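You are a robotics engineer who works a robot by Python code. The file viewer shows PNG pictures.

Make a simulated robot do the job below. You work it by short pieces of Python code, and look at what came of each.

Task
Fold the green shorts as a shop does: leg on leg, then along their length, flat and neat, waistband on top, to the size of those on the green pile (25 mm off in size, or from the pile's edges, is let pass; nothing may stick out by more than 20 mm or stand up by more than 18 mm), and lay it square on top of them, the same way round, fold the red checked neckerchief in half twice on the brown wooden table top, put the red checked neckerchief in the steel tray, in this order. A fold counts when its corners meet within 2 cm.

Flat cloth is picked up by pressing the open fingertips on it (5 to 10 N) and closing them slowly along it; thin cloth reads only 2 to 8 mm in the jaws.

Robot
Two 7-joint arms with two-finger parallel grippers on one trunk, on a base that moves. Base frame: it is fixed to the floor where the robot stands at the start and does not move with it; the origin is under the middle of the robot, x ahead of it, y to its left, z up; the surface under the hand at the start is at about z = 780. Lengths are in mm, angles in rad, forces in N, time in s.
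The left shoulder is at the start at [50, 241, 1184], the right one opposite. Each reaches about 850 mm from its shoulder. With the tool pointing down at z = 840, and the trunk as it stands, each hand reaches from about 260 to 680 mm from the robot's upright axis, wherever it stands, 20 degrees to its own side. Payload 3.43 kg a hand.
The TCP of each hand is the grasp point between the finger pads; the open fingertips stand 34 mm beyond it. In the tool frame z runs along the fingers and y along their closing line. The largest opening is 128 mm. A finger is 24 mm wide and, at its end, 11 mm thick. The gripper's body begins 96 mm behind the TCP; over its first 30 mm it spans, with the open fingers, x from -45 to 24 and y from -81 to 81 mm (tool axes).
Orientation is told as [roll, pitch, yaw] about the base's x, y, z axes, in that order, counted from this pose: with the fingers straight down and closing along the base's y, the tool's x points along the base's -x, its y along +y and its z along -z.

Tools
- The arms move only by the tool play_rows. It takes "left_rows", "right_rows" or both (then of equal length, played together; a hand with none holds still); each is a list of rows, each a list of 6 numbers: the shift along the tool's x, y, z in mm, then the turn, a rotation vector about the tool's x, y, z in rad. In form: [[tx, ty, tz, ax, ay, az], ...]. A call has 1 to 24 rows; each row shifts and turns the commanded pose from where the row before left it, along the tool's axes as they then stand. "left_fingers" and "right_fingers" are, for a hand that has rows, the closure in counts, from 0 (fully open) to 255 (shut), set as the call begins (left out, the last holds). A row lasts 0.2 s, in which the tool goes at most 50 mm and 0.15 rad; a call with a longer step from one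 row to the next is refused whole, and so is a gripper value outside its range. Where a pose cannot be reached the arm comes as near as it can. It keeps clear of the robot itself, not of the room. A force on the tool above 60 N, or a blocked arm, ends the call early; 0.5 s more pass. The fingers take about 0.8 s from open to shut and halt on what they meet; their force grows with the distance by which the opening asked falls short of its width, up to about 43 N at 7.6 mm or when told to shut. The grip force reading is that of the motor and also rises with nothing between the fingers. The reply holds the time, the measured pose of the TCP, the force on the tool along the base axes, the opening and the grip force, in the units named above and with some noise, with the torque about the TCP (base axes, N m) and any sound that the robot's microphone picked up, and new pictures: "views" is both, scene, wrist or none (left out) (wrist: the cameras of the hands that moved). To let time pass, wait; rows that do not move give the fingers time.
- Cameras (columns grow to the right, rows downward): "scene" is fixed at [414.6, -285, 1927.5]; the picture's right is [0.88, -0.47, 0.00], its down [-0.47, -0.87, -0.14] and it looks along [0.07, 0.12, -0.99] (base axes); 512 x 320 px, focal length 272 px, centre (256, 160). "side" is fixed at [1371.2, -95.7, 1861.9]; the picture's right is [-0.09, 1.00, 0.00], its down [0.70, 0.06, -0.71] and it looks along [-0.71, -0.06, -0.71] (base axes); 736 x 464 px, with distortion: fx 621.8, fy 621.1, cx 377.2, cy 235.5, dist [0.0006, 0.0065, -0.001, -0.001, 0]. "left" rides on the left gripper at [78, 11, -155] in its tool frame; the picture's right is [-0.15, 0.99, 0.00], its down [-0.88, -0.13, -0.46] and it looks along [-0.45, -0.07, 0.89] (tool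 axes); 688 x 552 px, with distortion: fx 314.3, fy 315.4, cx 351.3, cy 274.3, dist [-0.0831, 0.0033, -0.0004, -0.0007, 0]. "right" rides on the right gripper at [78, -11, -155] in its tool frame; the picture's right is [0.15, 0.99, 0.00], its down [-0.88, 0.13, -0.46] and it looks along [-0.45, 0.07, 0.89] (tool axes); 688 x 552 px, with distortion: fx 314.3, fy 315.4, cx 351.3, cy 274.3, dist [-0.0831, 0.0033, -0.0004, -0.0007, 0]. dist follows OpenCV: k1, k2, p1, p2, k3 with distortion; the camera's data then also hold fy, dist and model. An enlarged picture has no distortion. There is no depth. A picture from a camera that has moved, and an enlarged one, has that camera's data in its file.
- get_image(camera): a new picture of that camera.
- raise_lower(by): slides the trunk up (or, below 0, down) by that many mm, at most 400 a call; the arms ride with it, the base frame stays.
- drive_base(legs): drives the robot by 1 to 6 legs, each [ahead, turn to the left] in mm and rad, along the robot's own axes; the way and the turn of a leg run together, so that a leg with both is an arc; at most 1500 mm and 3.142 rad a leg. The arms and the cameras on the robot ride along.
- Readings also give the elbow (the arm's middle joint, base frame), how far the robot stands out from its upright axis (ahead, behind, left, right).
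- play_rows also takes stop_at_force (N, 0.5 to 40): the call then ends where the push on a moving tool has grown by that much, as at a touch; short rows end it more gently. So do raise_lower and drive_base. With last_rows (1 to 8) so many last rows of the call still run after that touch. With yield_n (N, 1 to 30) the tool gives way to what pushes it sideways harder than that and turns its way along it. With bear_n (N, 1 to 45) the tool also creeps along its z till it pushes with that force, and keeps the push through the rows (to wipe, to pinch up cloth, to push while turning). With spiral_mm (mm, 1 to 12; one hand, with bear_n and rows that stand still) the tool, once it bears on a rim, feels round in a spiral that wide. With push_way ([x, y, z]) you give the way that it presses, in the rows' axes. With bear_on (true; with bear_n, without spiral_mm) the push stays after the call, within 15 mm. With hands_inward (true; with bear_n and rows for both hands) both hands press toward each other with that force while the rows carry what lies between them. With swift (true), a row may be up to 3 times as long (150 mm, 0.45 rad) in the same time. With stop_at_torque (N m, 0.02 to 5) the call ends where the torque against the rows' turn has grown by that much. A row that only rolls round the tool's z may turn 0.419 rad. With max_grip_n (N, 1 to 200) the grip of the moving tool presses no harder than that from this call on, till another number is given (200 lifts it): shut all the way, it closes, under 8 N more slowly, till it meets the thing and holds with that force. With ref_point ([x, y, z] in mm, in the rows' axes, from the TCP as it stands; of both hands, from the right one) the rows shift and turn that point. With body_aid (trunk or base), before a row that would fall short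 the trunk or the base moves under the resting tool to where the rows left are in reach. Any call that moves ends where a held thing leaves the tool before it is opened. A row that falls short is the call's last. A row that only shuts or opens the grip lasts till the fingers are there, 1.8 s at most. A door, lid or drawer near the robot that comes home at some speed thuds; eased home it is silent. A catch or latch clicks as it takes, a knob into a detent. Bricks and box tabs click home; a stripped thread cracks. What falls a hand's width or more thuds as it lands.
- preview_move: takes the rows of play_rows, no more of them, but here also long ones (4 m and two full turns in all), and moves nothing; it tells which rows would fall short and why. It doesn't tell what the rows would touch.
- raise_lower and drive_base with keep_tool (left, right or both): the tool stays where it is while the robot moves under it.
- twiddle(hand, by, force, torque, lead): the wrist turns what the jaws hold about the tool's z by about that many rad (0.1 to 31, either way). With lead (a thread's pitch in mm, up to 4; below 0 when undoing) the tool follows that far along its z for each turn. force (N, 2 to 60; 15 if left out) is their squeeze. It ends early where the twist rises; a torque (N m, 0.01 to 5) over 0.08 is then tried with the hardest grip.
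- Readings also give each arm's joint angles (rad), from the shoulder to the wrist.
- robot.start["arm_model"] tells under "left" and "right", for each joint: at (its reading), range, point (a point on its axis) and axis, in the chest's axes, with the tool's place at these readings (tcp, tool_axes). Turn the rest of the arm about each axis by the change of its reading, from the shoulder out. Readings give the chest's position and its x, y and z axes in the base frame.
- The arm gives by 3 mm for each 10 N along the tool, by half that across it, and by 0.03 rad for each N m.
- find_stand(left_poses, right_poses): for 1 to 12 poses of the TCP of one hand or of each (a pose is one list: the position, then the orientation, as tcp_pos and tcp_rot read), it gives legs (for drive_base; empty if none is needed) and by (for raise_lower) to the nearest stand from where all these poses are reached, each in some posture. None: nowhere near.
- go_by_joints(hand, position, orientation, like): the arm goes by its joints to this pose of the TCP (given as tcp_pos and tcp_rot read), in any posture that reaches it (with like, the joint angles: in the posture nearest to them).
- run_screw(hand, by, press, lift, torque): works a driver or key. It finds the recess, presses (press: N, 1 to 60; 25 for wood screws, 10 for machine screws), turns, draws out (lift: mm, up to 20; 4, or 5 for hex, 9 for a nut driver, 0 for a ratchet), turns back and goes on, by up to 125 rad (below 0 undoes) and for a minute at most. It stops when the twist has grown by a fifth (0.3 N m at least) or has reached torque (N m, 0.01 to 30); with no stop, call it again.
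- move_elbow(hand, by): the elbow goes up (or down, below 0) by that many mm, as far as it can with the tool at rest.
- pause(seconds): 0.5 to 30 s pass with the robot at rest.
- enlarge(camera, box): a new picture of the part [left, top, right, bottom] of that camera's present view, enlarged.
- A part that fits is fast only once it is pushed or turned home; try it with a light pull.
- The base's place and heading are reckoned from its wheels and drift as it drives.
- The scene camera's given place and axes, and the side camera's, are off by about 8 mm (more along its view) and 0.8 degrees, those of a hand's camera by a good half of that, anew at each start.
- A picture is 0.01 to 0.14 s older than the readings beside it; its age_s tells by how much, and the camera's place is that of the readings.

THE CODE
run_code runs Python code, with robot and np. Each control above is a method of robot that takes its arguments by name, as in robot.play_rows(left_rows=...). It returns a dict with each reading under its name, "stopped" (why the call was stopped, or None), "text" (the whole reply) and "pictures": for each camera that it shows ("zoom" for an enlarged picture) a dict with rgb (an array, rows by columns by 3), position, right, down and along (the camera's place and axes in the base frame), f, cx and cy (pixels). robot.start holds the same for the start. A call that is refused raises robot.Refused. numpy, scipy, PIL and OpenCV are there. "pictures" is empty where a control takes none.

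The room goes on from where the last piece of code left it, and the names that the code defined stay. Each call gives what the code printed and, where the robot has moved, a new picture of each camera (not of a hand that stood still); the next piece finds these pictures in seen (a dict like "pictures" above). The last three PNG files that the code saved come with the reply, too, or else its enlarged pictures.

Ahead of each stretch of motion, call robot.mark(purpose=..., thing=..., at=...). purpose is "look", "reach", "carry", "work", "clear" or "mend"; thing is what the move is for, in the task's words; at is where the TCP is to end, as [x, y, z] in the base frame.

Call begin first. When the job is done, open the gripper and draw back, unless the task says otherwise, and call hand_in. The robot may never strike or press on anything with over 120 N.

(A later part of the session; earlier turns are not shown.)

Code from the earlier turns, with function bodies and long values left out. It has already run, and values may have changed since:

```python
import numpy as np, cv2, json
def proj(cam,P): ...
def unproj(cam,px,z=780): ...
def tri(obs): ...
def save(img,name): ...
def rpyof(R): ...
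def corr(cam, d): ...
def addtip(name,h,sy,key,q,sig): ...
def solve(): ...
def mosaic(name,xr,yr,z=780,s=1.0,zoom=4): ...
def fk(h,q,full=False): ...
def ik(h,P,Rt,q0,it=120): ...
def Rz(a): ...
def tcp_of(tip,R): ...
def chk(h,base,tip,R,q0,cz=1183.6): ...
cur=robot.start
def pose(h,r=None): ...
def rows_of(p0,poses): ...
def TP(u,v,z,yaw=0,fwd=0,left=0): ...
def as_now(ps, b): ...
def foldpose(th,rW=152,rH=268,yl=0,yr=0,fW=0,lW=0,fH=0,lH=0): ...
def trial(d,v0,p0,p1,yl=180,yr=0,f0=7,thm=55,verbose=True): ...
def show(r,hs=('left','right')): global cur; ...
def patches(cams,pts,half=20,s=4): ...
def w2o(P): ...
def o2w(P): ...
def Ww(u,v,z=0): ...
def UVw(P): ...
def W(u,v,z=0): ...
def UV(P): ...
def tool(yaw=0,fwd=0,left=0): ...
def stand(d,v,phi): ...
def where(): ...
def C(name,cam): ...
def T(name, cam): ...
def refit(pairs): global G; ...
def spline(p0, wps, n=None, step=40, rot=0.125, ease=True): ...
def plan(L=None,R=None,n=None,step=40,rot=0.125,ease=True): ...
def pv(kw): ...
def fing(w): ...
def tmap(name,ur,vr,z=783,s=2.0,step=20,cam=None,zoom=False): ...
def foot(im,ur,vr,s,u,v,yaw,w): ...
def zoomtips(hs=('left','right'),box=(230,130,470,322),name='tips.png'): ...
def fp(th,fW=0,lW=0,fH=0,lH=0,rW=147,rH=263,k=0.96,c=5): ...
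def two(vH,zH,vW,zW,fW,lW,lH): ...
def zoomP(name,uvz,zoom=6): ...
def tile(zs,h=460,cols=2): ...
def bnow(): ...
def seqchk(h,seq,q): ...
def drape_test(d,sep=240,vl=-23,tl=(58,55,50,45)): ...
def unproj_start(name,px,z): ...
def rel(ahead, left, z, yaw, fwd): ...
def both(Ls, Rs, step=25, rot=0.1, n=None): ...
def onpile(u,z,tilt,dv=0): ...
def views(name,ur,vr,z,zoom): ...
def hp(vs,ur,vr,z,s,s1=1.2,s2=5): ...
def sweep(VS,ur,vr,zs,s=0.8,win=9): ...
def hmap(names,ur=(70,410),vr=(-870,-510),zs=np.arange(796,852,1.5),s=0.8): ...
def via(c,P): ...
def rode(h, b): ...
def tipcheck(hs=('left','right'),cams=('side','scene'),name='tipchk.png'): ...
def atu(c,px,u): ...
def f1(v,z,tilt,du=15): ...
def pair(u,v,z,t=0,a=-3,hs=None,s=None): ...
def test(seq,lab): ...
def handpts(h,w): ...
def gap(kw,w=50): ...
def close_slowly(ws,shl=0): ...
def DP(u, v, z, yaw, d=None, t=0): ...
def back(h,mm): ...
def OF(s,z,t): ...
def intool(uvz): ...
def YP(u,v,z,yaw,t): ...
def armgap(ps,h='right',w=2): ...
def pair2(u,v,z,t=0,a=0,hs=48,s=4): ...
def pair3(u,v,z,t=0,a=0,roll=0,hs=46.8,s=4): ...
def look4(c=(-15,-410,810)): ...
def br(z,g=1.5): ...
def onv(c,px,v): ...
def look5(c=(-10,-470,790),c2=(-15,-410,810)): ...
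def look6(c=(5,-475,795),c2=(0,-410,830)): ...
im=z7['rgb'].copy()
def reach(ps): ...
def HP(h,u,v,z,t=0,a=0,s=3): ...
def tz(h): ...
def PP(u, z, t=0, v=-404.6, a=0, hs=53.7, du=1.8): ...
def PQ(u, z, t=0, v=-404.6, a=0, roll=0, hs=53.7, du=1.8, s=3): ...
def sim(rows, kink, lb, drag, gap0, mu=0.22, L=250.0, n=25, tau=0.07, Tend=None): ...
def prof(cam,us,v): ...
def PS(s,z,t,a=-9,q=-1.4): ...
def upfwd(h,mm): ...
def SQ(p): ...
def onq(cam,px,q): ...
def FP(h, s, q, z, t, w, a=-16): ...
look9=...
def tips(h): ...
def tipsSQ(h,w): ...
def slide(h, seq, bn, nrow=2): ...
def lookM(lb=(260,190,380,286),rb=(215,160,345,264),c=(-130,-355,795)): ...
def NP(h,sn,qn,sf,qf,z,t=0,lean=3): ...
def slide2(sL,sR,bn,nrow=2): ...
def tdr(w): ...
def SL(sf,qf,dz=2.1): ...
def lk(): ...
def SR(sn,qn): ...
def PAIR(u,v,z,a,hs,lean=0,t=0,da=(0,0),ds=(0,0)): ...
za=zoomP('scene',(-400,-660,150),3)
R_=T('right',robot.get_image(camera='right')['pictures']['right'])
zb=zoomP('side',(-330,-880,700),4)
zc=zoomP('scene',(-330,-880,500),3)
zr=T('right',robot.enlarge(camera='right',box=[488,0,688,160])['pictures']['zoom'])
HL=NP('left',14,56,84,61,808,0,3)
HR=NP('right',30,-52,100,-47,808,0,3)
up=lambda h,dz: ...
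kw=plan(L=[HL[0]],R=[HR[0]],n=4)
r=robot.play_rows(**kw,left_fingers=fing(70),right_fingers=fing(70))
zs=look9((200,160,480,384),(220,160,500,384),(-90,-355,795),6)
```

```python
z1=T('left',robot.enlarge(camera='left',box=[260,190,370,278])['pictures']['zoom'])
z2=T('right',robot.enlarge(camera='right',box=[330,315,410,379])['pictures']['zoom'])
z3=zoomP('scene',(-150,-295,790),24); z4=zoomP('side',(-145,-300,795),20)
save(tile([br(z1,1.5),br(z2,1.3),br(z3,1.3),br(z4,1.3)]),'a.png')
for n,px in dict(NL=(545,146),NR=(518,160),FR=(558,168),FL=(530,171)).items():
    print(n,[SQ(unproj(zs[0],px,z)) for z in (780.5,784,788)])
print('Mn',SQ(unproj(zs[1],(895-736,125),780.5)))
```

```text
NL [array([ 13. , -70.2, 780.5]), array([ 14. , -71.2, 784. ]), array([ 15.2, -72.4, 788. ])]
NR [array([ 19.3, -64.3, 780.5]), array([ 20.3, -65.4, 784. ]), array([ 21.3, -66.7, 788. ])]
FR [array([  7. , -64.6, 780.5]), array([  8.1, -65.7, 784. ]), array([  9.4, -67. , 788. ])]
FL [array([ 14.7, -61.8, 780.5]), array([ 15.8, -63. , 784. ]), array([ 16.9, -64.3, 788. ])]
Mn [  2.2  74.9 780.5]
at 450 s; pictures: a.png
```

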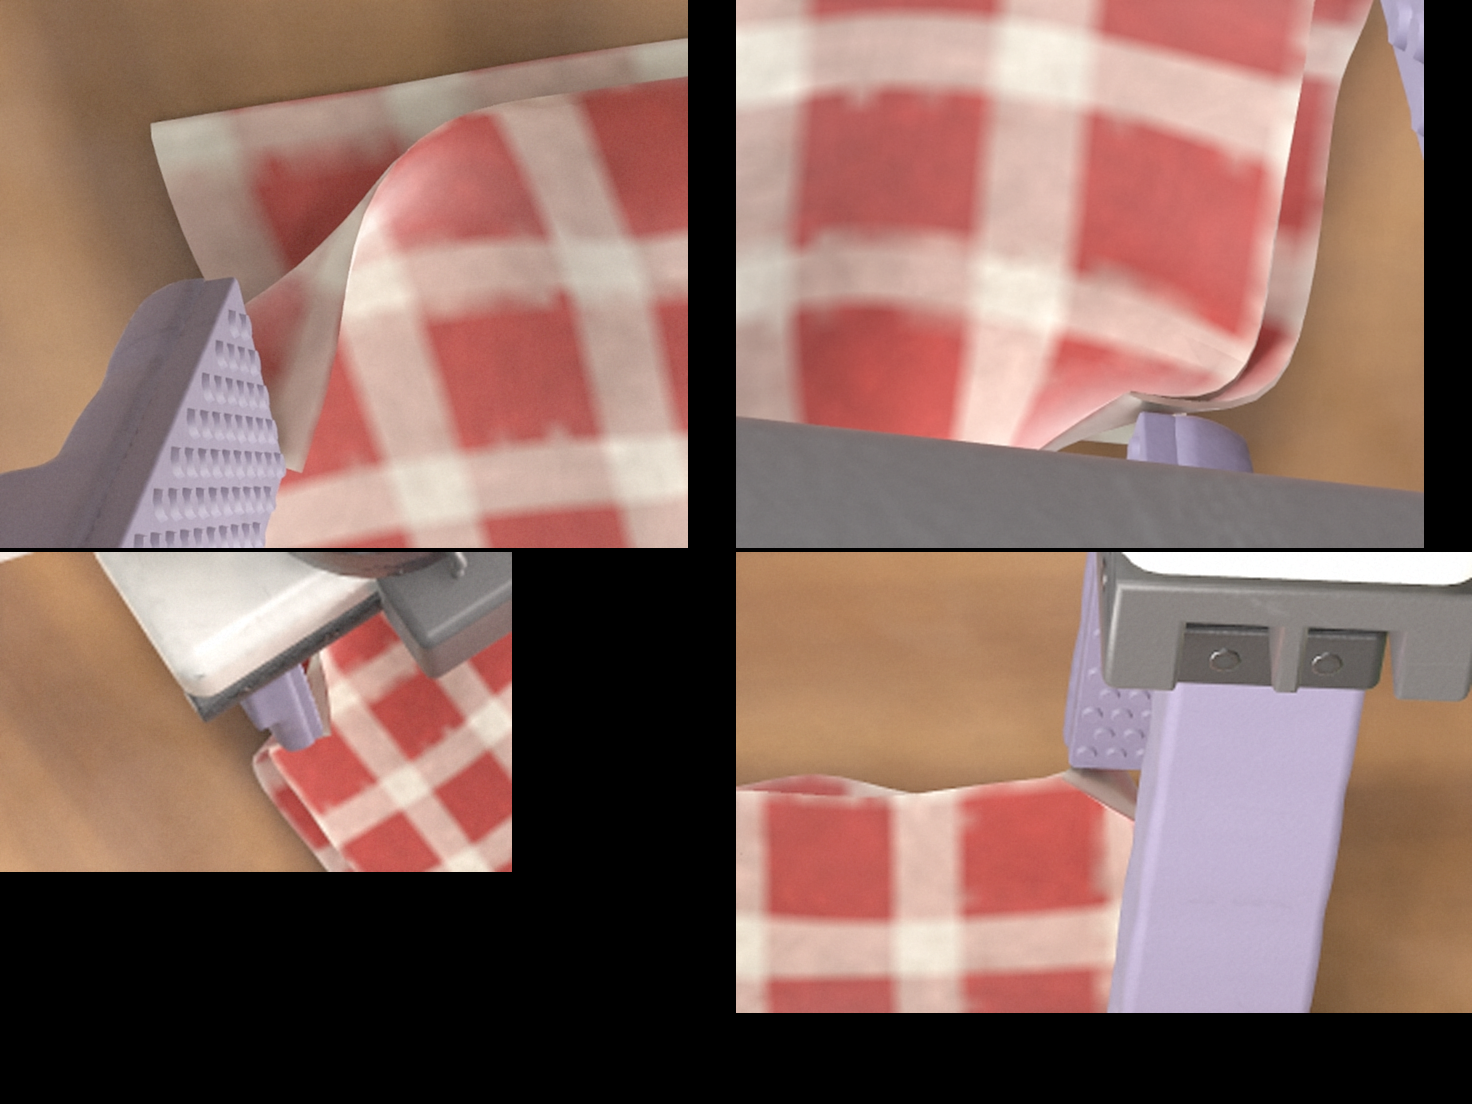

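```python
P=NP('left',13,61,83,64,822,0,4)[0]
robot.mark(purpose='mend',thing='red checked neckerchief',at=[float(x) for x in P[0].round(0)])
r=robot.play_rows(**plan(L=[P],n=3)); show(r)
def lkM():
    z1=T('left',robot.enlarge(camera='left',box=[250,190,390,302])['pictures']['zoom'])
    z2=T('right',robot.enlarge(camera='right',box=[320,305,420,385])['pictures']['zoom'])
    z3=zoomP('scene',(-150,-295,790),20); z4=zoomP('side',(-135,-300,795),14)
    save(tile([br(z1,1.5),br(z2,1.3),br(z3,1.3),br(z4,1.3)]),'a.png'); return z1,z2,z3,z4
z1,z2,z3,z4=lkM()
```

```text
t 451.5 stopped None base [199.0, -501.5, 0.837] chest z 1183.8
  left tip uvz [-105.9 -293.2  821.4] zaxis [-0.01 -0.06 -1.  ] F [-1.3 -2.3  2.2] w 69.4 g 0.0 q [ 1.46  0.18 -1.7   1.15 -1.55  1.39  1.72]
  right tip uvz [-106.3 -406.6  808.7] zaxis [ 0.01  0.05 -1.  ] F [ 1.5 -1.3 -0.1] w 70.0 g 0.1 q [ 1.49  0.39 -1.8   1.68 -1.71  1.28 -2.6 ]
at 452 s; pictures: scene, left, side, a.png
```

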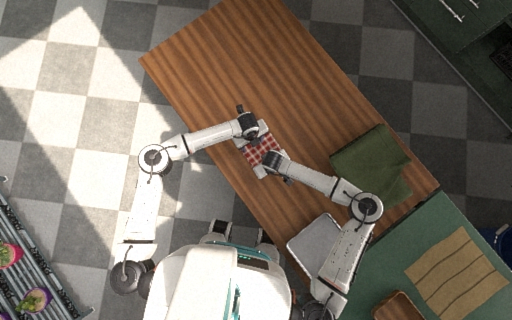

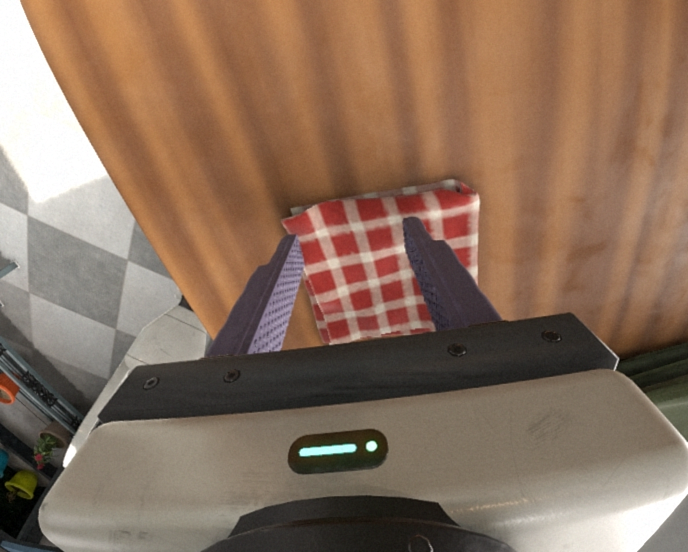

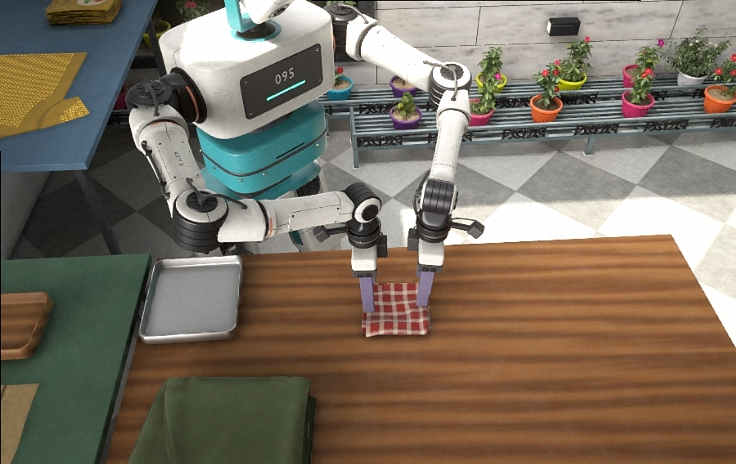

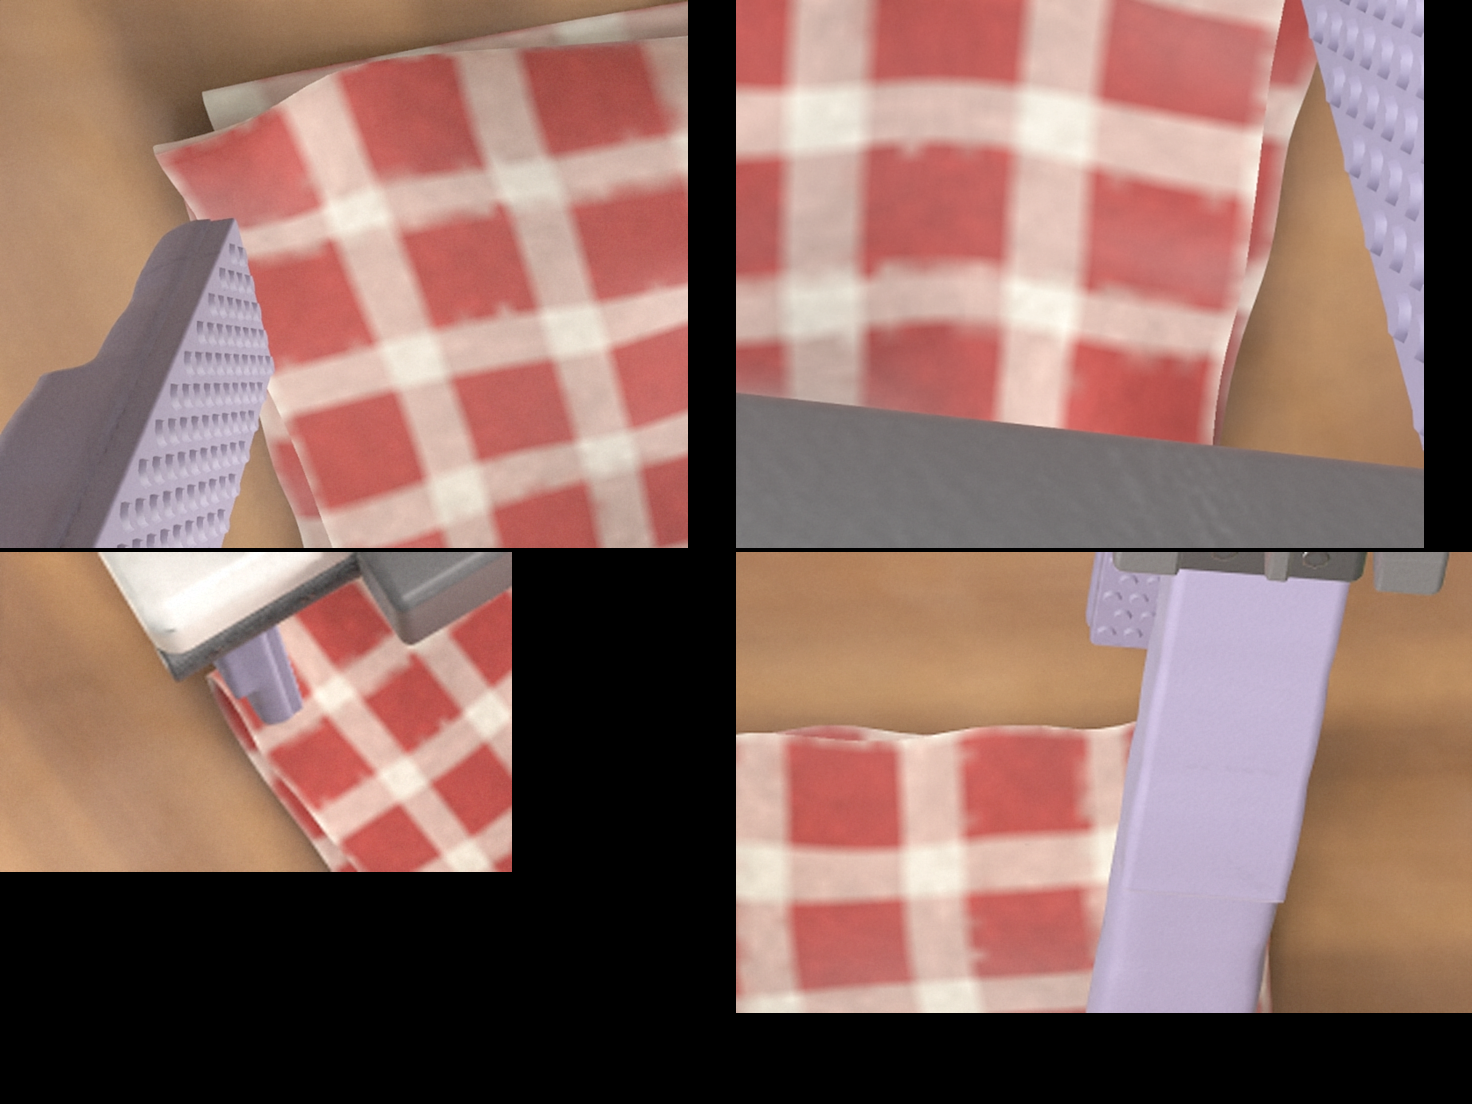

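```python
print('Mf',SQ(tri([(z1,(154,148)),(z3,(207,125))])),[SQ(unproj(z1,(154,148),z)) for z in(783,788,793)],'Mn',SQ(unproj(z1,(203,93),780.5)))
r=robot.pause(seconds=2); show(r)
zs=look9((370,195,450,259),(260,160,500,352),(-90,-355,795),6)
```

```text
Mf [ -4.3  70.9 791.2] [array([ -6.6,  68. , 783. ]), array([ -5.2,  69.8, 788. ]), array([ -3.8,  71.6, 793. ])] Mn [  2.5  75.2 780.5]
t 453.5 stopped None base [199.0, -501.5, 0.837] chest z 1183.8
  left tip uvz [-105.9 -293.1  821.2] zaxis [-0.01 -0.06 -1.  ] F [-1.3 -2.4  2.3] w 69.4 g 0.2 q [ 1.46  0.18 -1.7   1.15 -1.55  1.39  1.72]
  right tip uvz [-106.3 -406.6  808.7] zaxis [ 0.01  0.05 -1.  ] F [ 1.5 -1.2 -0.1] w 70.0 g 0.0 q [ 1.49  0.39 -1.8   1.68 -1.71  1.28 -2.6 ]
at 454 s; pictures: scene, side, now.png
```

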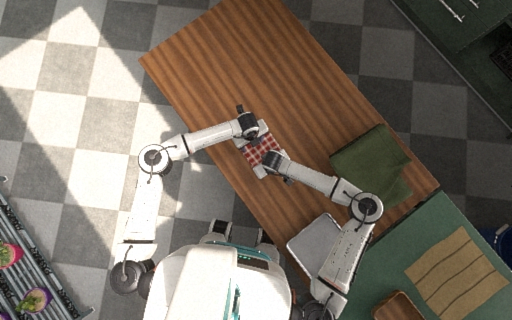

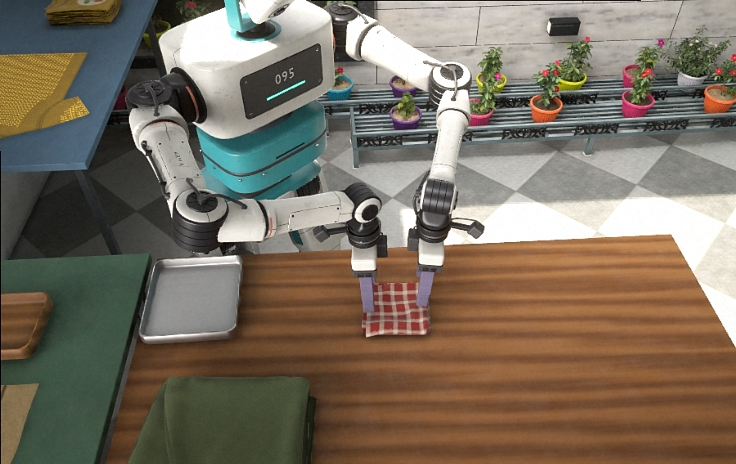

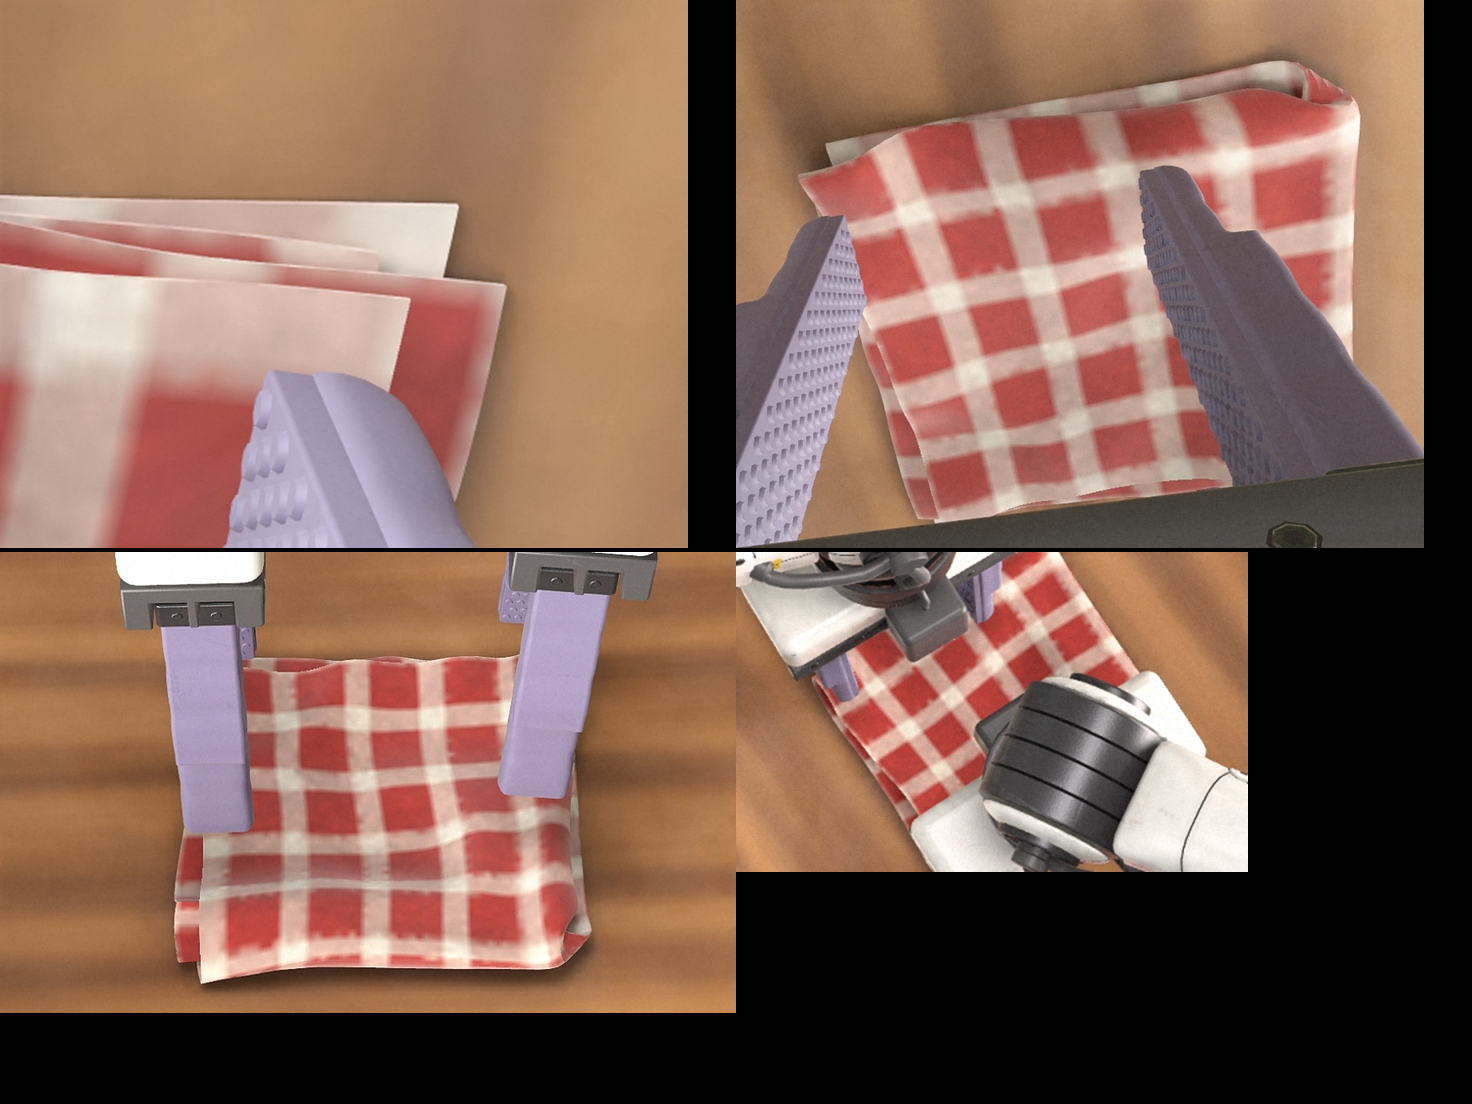

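```python
z1=T('left',robot.enlarge(camera='left',box=[390,170,500,258])['pictures']['zoom'])
z2=T('right',robot.enlarge(camera='right',box=[200,180,310,268])['pictures']['zoom'])
z3=zoomP('side',(-25,-310,795),16); z4=zoomP('side',(-25,-410,795),16)
save(tile([br(z1,1.5),br(z2,1.3),br(z3,1.3),br(z4,1.3)]),'a.png')
```

```text
at 454 s; pictures: a.png
```

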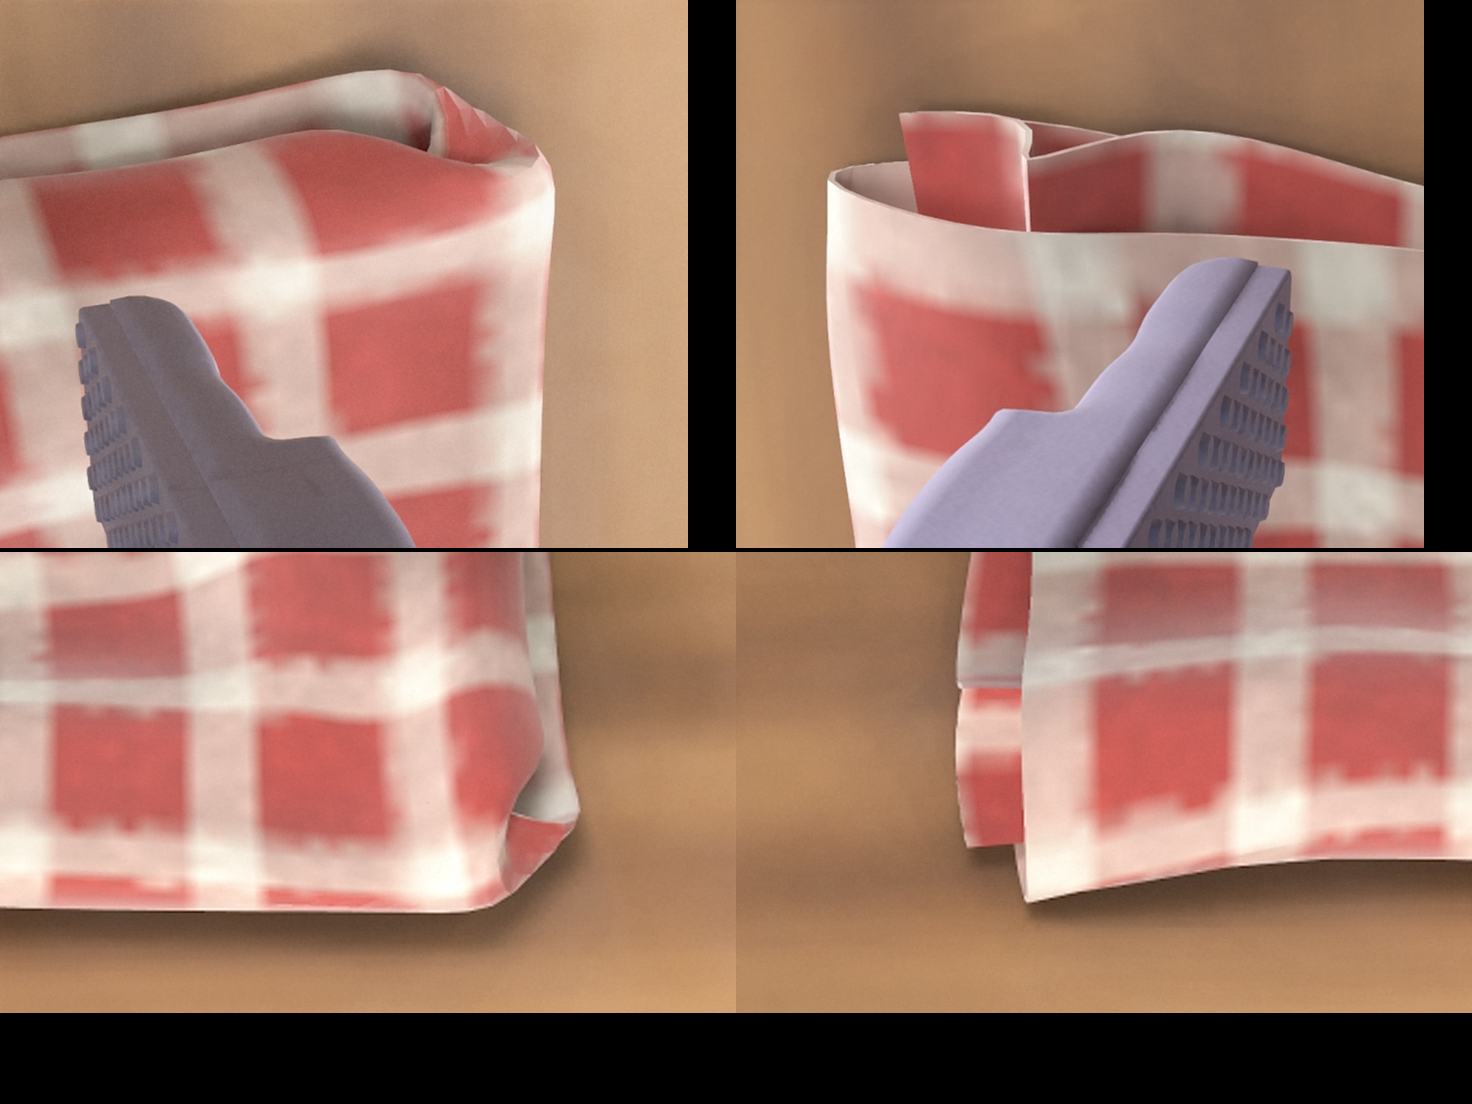

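```python
for n,a_,b_ in [('x4,1',(283,290),(412,683-552)),('x4,2',(300,470),(222,690-552)),('red5 corner',(480,283),(390,843-552)),('red5 corner2',(488,400),(262,828-552)),('Mold',(443,88),(575,820-552))]:
    print(n,SQ(tri([(z1,a_),(z3,b_)])))
for n,a_,b_ in [('Rfold',(901-736,113),(967-736,847-552)),('Lfold',(830-736,180),(1027-736,900-552)),('Rhump',(1025-736,122),(958-736,715-552)),('Lred',(1040-736,322),(1093-736,685-552))]:
    print(n,SQ(tri([(z2,a_),(z4,b_)])))
```

```text
x4,1 [110.9  62.5 794.3]
x4,2 [114.   37.  793.3]
red5 corner [135.7  60.2 791.8]
red5 corner2 [137.   44.1 793.8]
Mold [129.5  84.8 791.7]
Rfold [149.3 -57.7 784.4]
Lfold [157.  -48.5 784.4]
Rhump [133.5 -61.4 791.6]
Lred [129.7 -42.4 796.7]
at 454 s; pictures: none, as the robot has not moved
```

```python
dv=np.array([np.cos(np.radians(5.3)),np.sin(np.radians(5.3))])
def GP(h,w,z=783,t=0.3):
    n=np.array([17,57.5]) if h=='left' else np.array([34,-50.5]); f=n+dv*w
    return NP(h,n[0],n[1],f[0],f[1],z,t,3)
robot.mark(purpose='reach',thing='red checked neckerchief',at=[float(x) for x in GP('left',70)[0][0].round(0)])
kw=plan(L=[GP('left',70,803)[0],GP('left',70,783.5)[0]],R=[GP('right',70,800)[0],GP('right',70,783.5)[0]],n=5); print(pv(kw),gap(kw,70))
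r=robot.play_rows(**kw); show(r)
r=robot.play_rows(left_rows=[[0]*6]*2,right_rows=[[0]*6]*2,bear_n=9); show(r)
for h in('left','right'): print(tipsSQ(h,r[h+'_width']),r[h+'_torque'])
ws=[70,61,52,43]
r=slide2([GP('left',w) for w in ws],[GP('right',w) for w in ws],9)
zs=look9((220,160,480,368),(220,160,480,368),(-100,-355,795),6)
```

```text
preview 5 rows 8.8 0.025 every row is in reach
True [33. 32. 31. 31. 31.]
t 454.9 stopped None base [199.0, -501.5, 0.837] chest z 1183.8
  left tip uvz [-101.2 -295.4  784.7] zaxis [ 0.   -0.05 -1.  ] F [ 0.9 -0.6  1.7] w 69.4 g 0.0 q [ 1.4   0.15 -1.73  1.11 -1.59  1.31  1.76]
  right tip uvz [-101.3 -404.6  783.9] zaxis [ 0.01  0.06 -1.  ] F [ 2.6 -2.1  3. ] w 70.0 g 0.5 q [ 1.45  0.38 -1.82  1.64 -1.75  1.23 -2.63]
t 455.5 stopped None base [199.0, -501.5, 0.837] chest z 1184.0
  left tip uvz [-101.2 -295.3  783.1] zaxis [ 0.   -0.05 -1.  ] F [0.5 0.4 7.4] w 69.4 g 0.1 q [ 1.39  0.15 -1.73  1.1  -1.6   1.31  1.76]
  right tip uvz [-101.4 -404.5  783.1] zaxis [ 0.01  0.06 -1.  ] F [ 1.9 -2.6  6.2] w 70.0 g 0.0 q [ 1.44  0.38 -1.82  1.64 -1.75  1.23 -2.63]
[array([ 17.9,  57.5, 782.9]), array([ 87.1,  63.9, 783.4])] [0.18, 0.23, -0.26]
[array([ 34.5, -50.4, 783. ]), array([104.2, -44.1, 783.1])] [0.36, 0.33, 0.19]
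t 456.8 None
    left [ 1.5 -1.2  8.8] 59.2 [0.05, 0.23, 0.1]
    right [ 4.4 -0.9  7.6] 60.0 [0.16, 0.48, 0.13]
t 457.9 None
    left [2.6 0.  9.7] 52.0 [0.12, 0.4, -0.09]
    right [ 3.9 -0.9  6.9] 49.8 [0.2, 0.55, 0.12]
t 458.8 None
    left [ 1.8 -0.4  8.7] 41.6 [0.32, 0.02, 0.03]
    right [ 4.3 -2.1  9.8] 41.8 [0.33, 0.67, 0.1]
t 458.8 stopped None base [199.0, -501.5, 0.837] chest z 1183.9
  left tip uvz [-114.3 -295.   782.9] zaxis [ 0.   -0.05 -1.  ] F [ 1.8 -0.4  8.7] w 41.6 g 0.0 q [ 1.4   0.2  -1.74  1.19 -1.61  1.31  1.8 ]
  right tip uvz [-115.1 -402.4  782.8] zaxis [ 0.01  0.06 -1.  ] F [ 4.3 -2.1  9.8] w 41.8 g 0.1 q [ 1.44  0.36 -1.82  1.65 -1.76  1.23 -2.6 ]
left [array([ 18.7,  56.9, 782.8]), array([ 60.2,  60.9, 783.1])]
right [array([ 34.7, -49.3, 782.7]), array([ 76.3, -45.3, 782.8])]
at 459 s; pictures: scene, right, left, side, now.png
```

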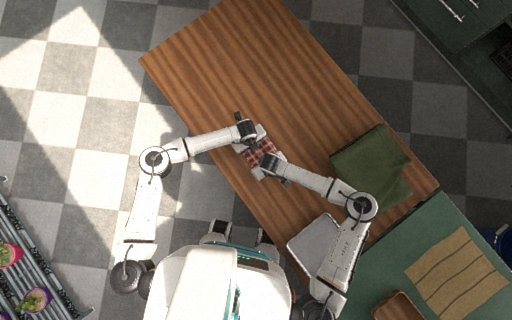

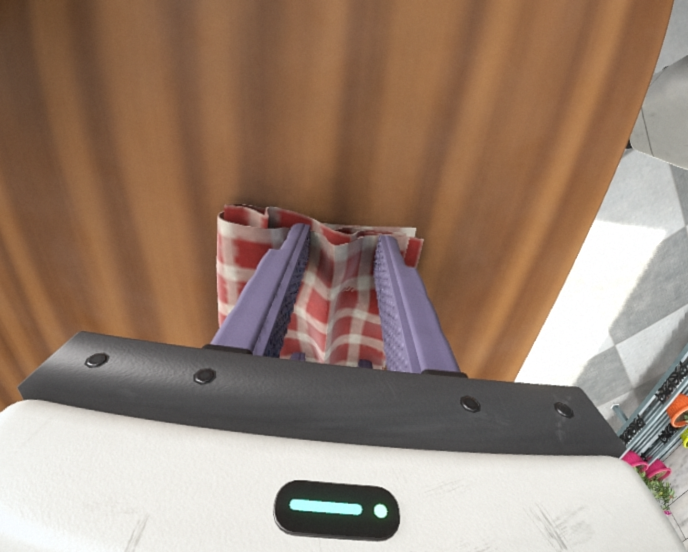

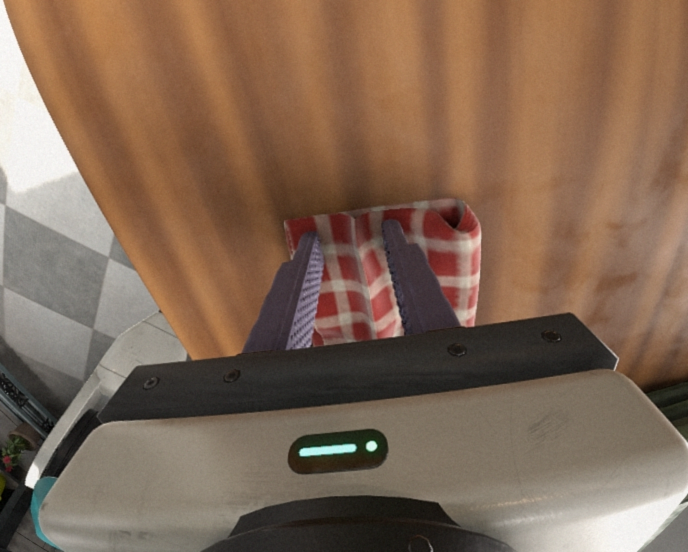

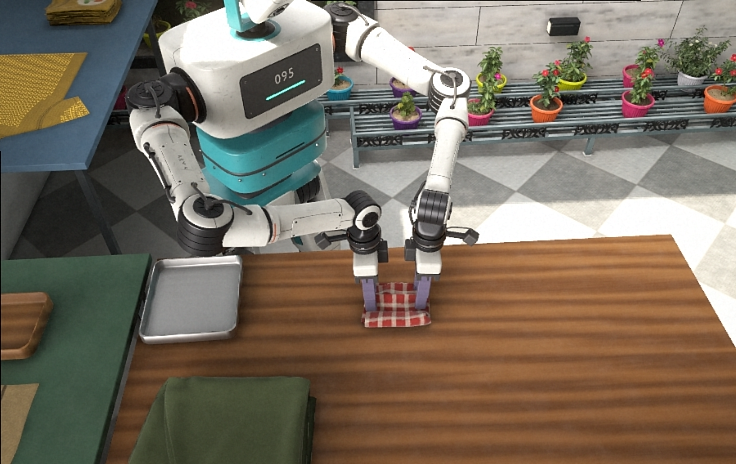

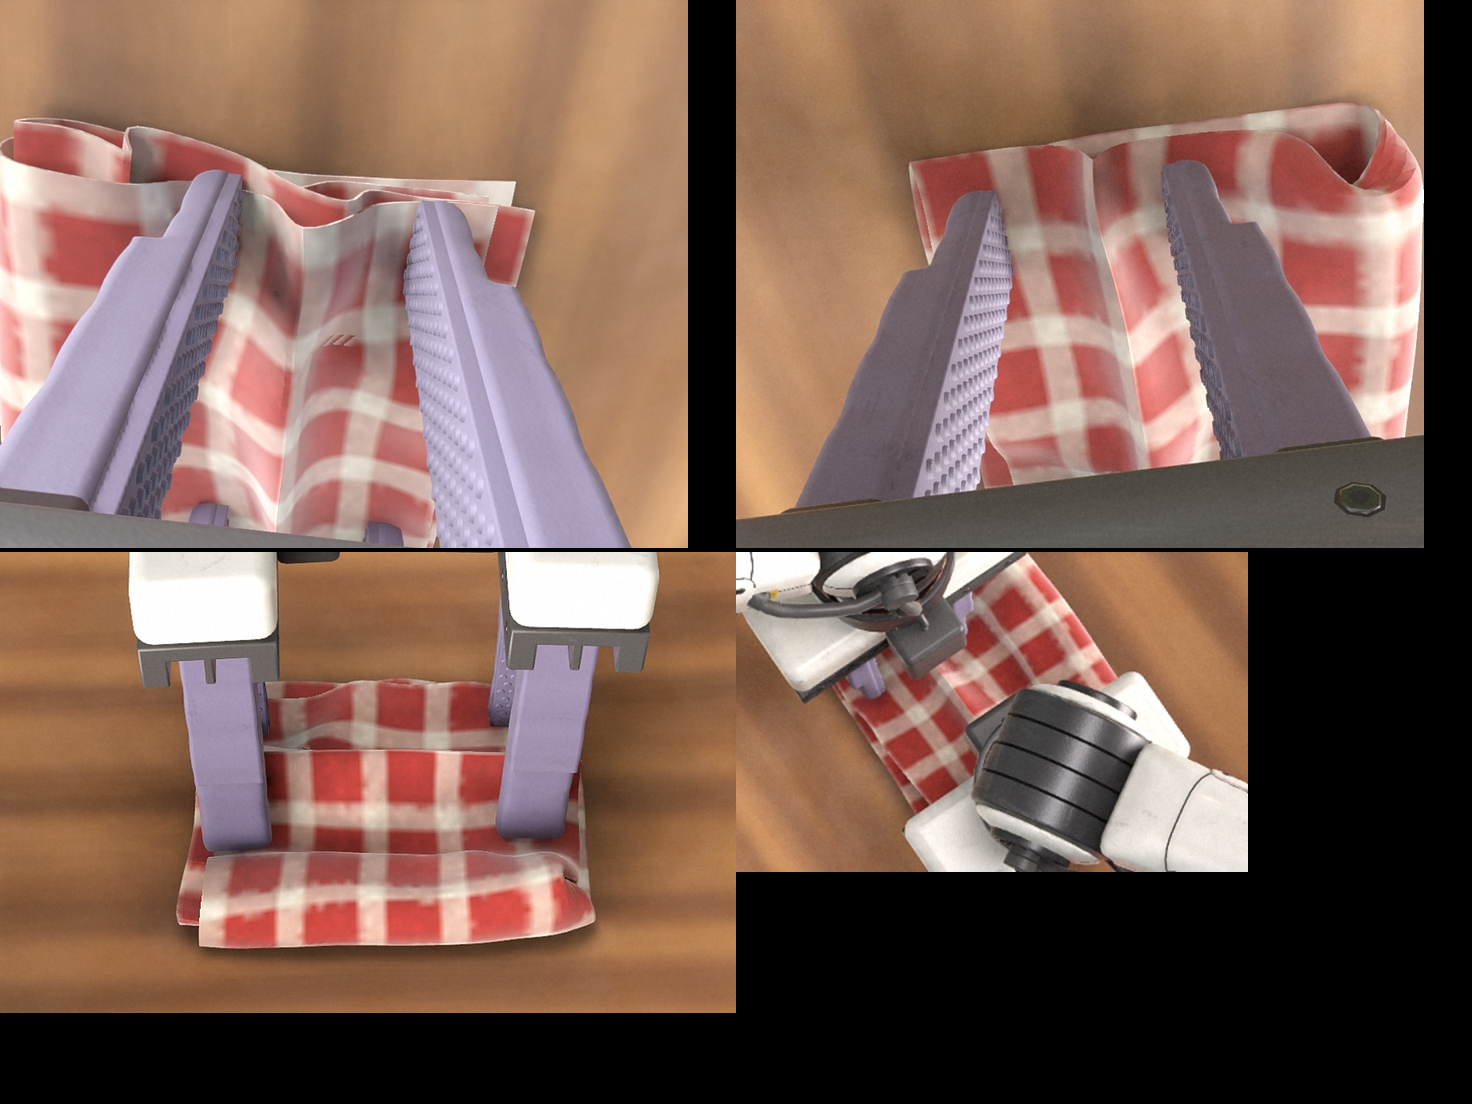

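```python
def lkG():
    z1=T('right',robot.enlarge(camera='right',box=[290,195,410,291])['pictures']['zoom'])
    z2=T('left',robot.enlarge(camera='left',box=[300,180,420,276])['pictures']['zoom'])
    z3=T('right',robot.enlarge(camera='right',box=[205,180,325,276])['pictures']['zoom'])
    z4=T('left',robot.enlarge(camera='left',box=[380,175,500,271])['pictures']['zoom'])
    save(tile([br(z1,1.6),br(z2,1.7),br(z3,1.5),br(z4,1.5)]),'a.png'); return z1,z2,z3,z4
z1,z2,z3,z4=lkG()
```

```text
at 459 s; pictures: a.png
```

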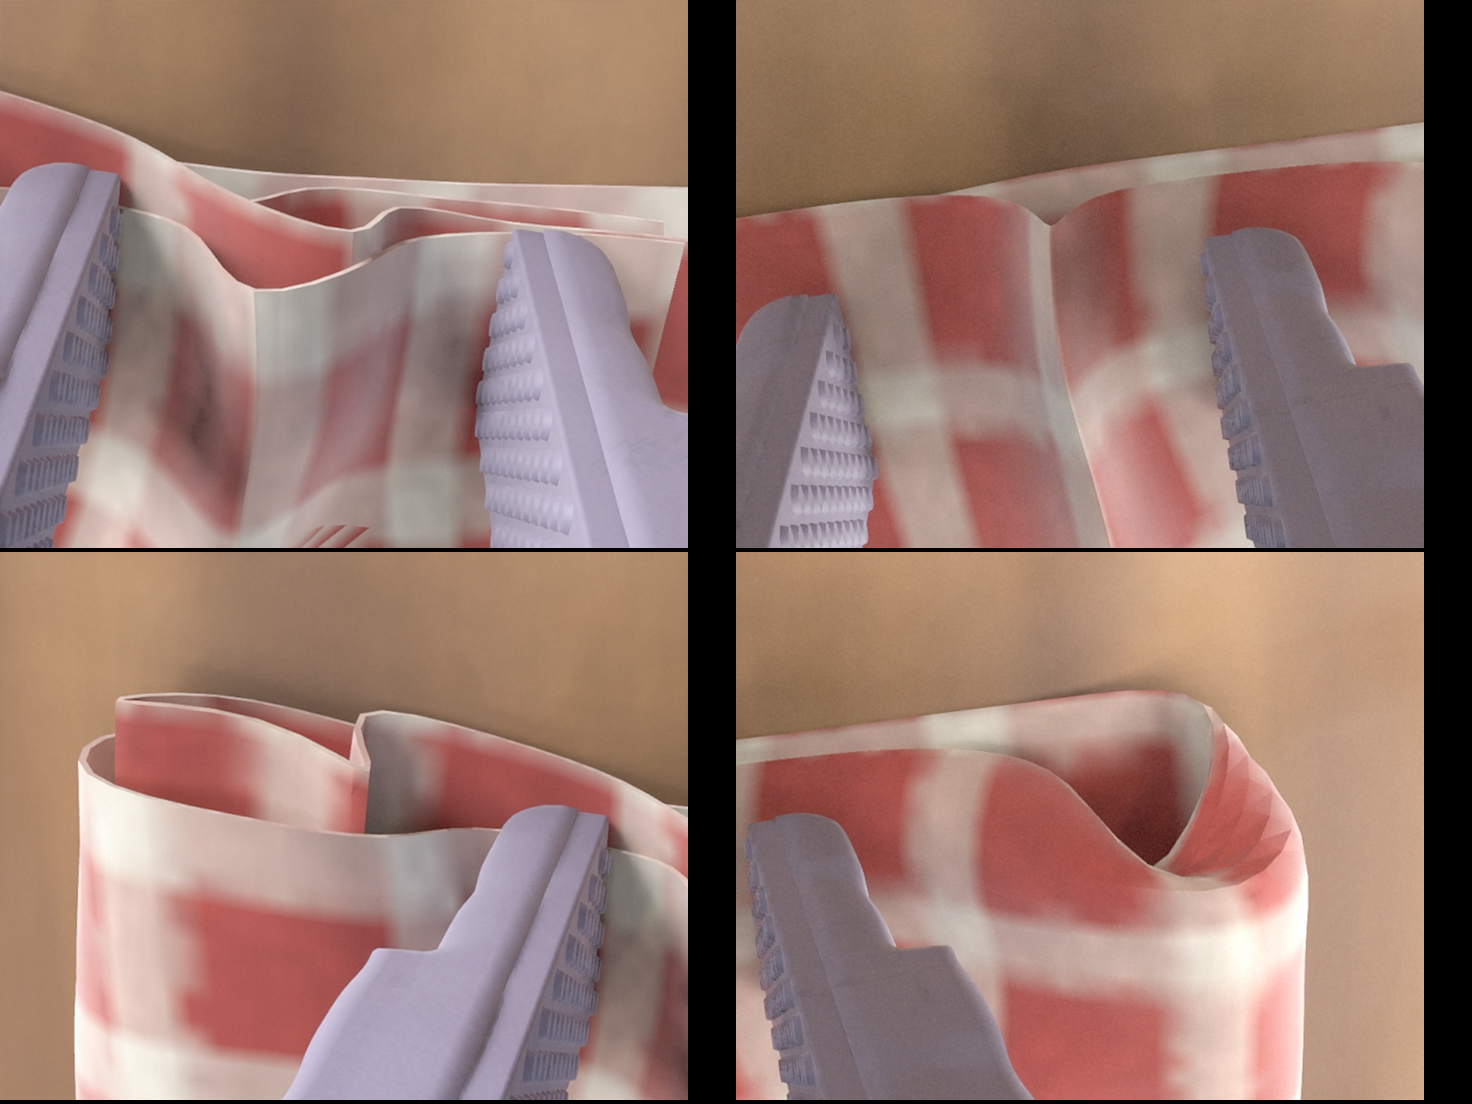

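```python
kw={h+'_rows':rows_of(GP(h,43)[0],[GP(h,43,783,-1.0)[0]])+[[0]*6] for h in('left','right')}
r=robot.play_rows(**kw,bear_n=18); show(r)
r=slide2([GP('left',w,783,-1.0) for w in(43,35)],[GP('right',w,783,-1.0) for w in(43,35)],18)
z1,z2,z3,z4=lkG()
```

```text
t 459.4 stopped None base [199.0, -501.5, 0.837] chest z 1184.2
  left tip uvz [-114.  -295.   782.4] zaxis [-0.01 -0.04 -1.  ] F [-0.3 -0.6 14.7] w 41.8 g 0.0 q [ 1.39  0.17 -1.74  1.15 -1.6   1.32  1.79]
  right tip uvz [-114.9 -402.2  782.5] zaxis [-0.    0.06 -1.  ] F [ 4.2 -2.9 18.4] w 42.0 g 1.7 q [ 1.43  0.36 -1.82  1.63 -1.74  1.23 -2.62]
t 460.5 None
    left [ 3.5 -1.4 15.8] 33.6 [0.49, -0.08, -0.07]
    right [ 3.9 -2.  18.9] 35.6 [0.08, 0.08, 0.1]
t 460.5 stopped None base [199.0, -501.5, 0.837] chest z 1183.9
  left tip uvz [-116.1 -295.   782.4] zaxis [-0.01 -0.05 -1.  ] F [ 3.5 -1.4 15.8] w 33.6 g 0.1 q [ 1.4   0.18 -1.74  1.17 -1.61  1.32  1.8 ]
  right tip uvz [-118.2 -401.5  782.6] zaxis [-0.    0.06 -1.  ] F [ 3.9 -2.  18.9] w 35.6 g 0.1 q [ 1.43  0.36 -1.82  1.64 -1.75  1.23 -2.6 ]
left [array([ 21. ,  57. , 782.5]), array([ 54.5,  60.2, 782.4])]
right [array([ 34.6, -48.5, 782.7]), array([ 70. , -45.3, 782.4])]
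at 461 s; pictures: scene, right, left, side, a.png
```

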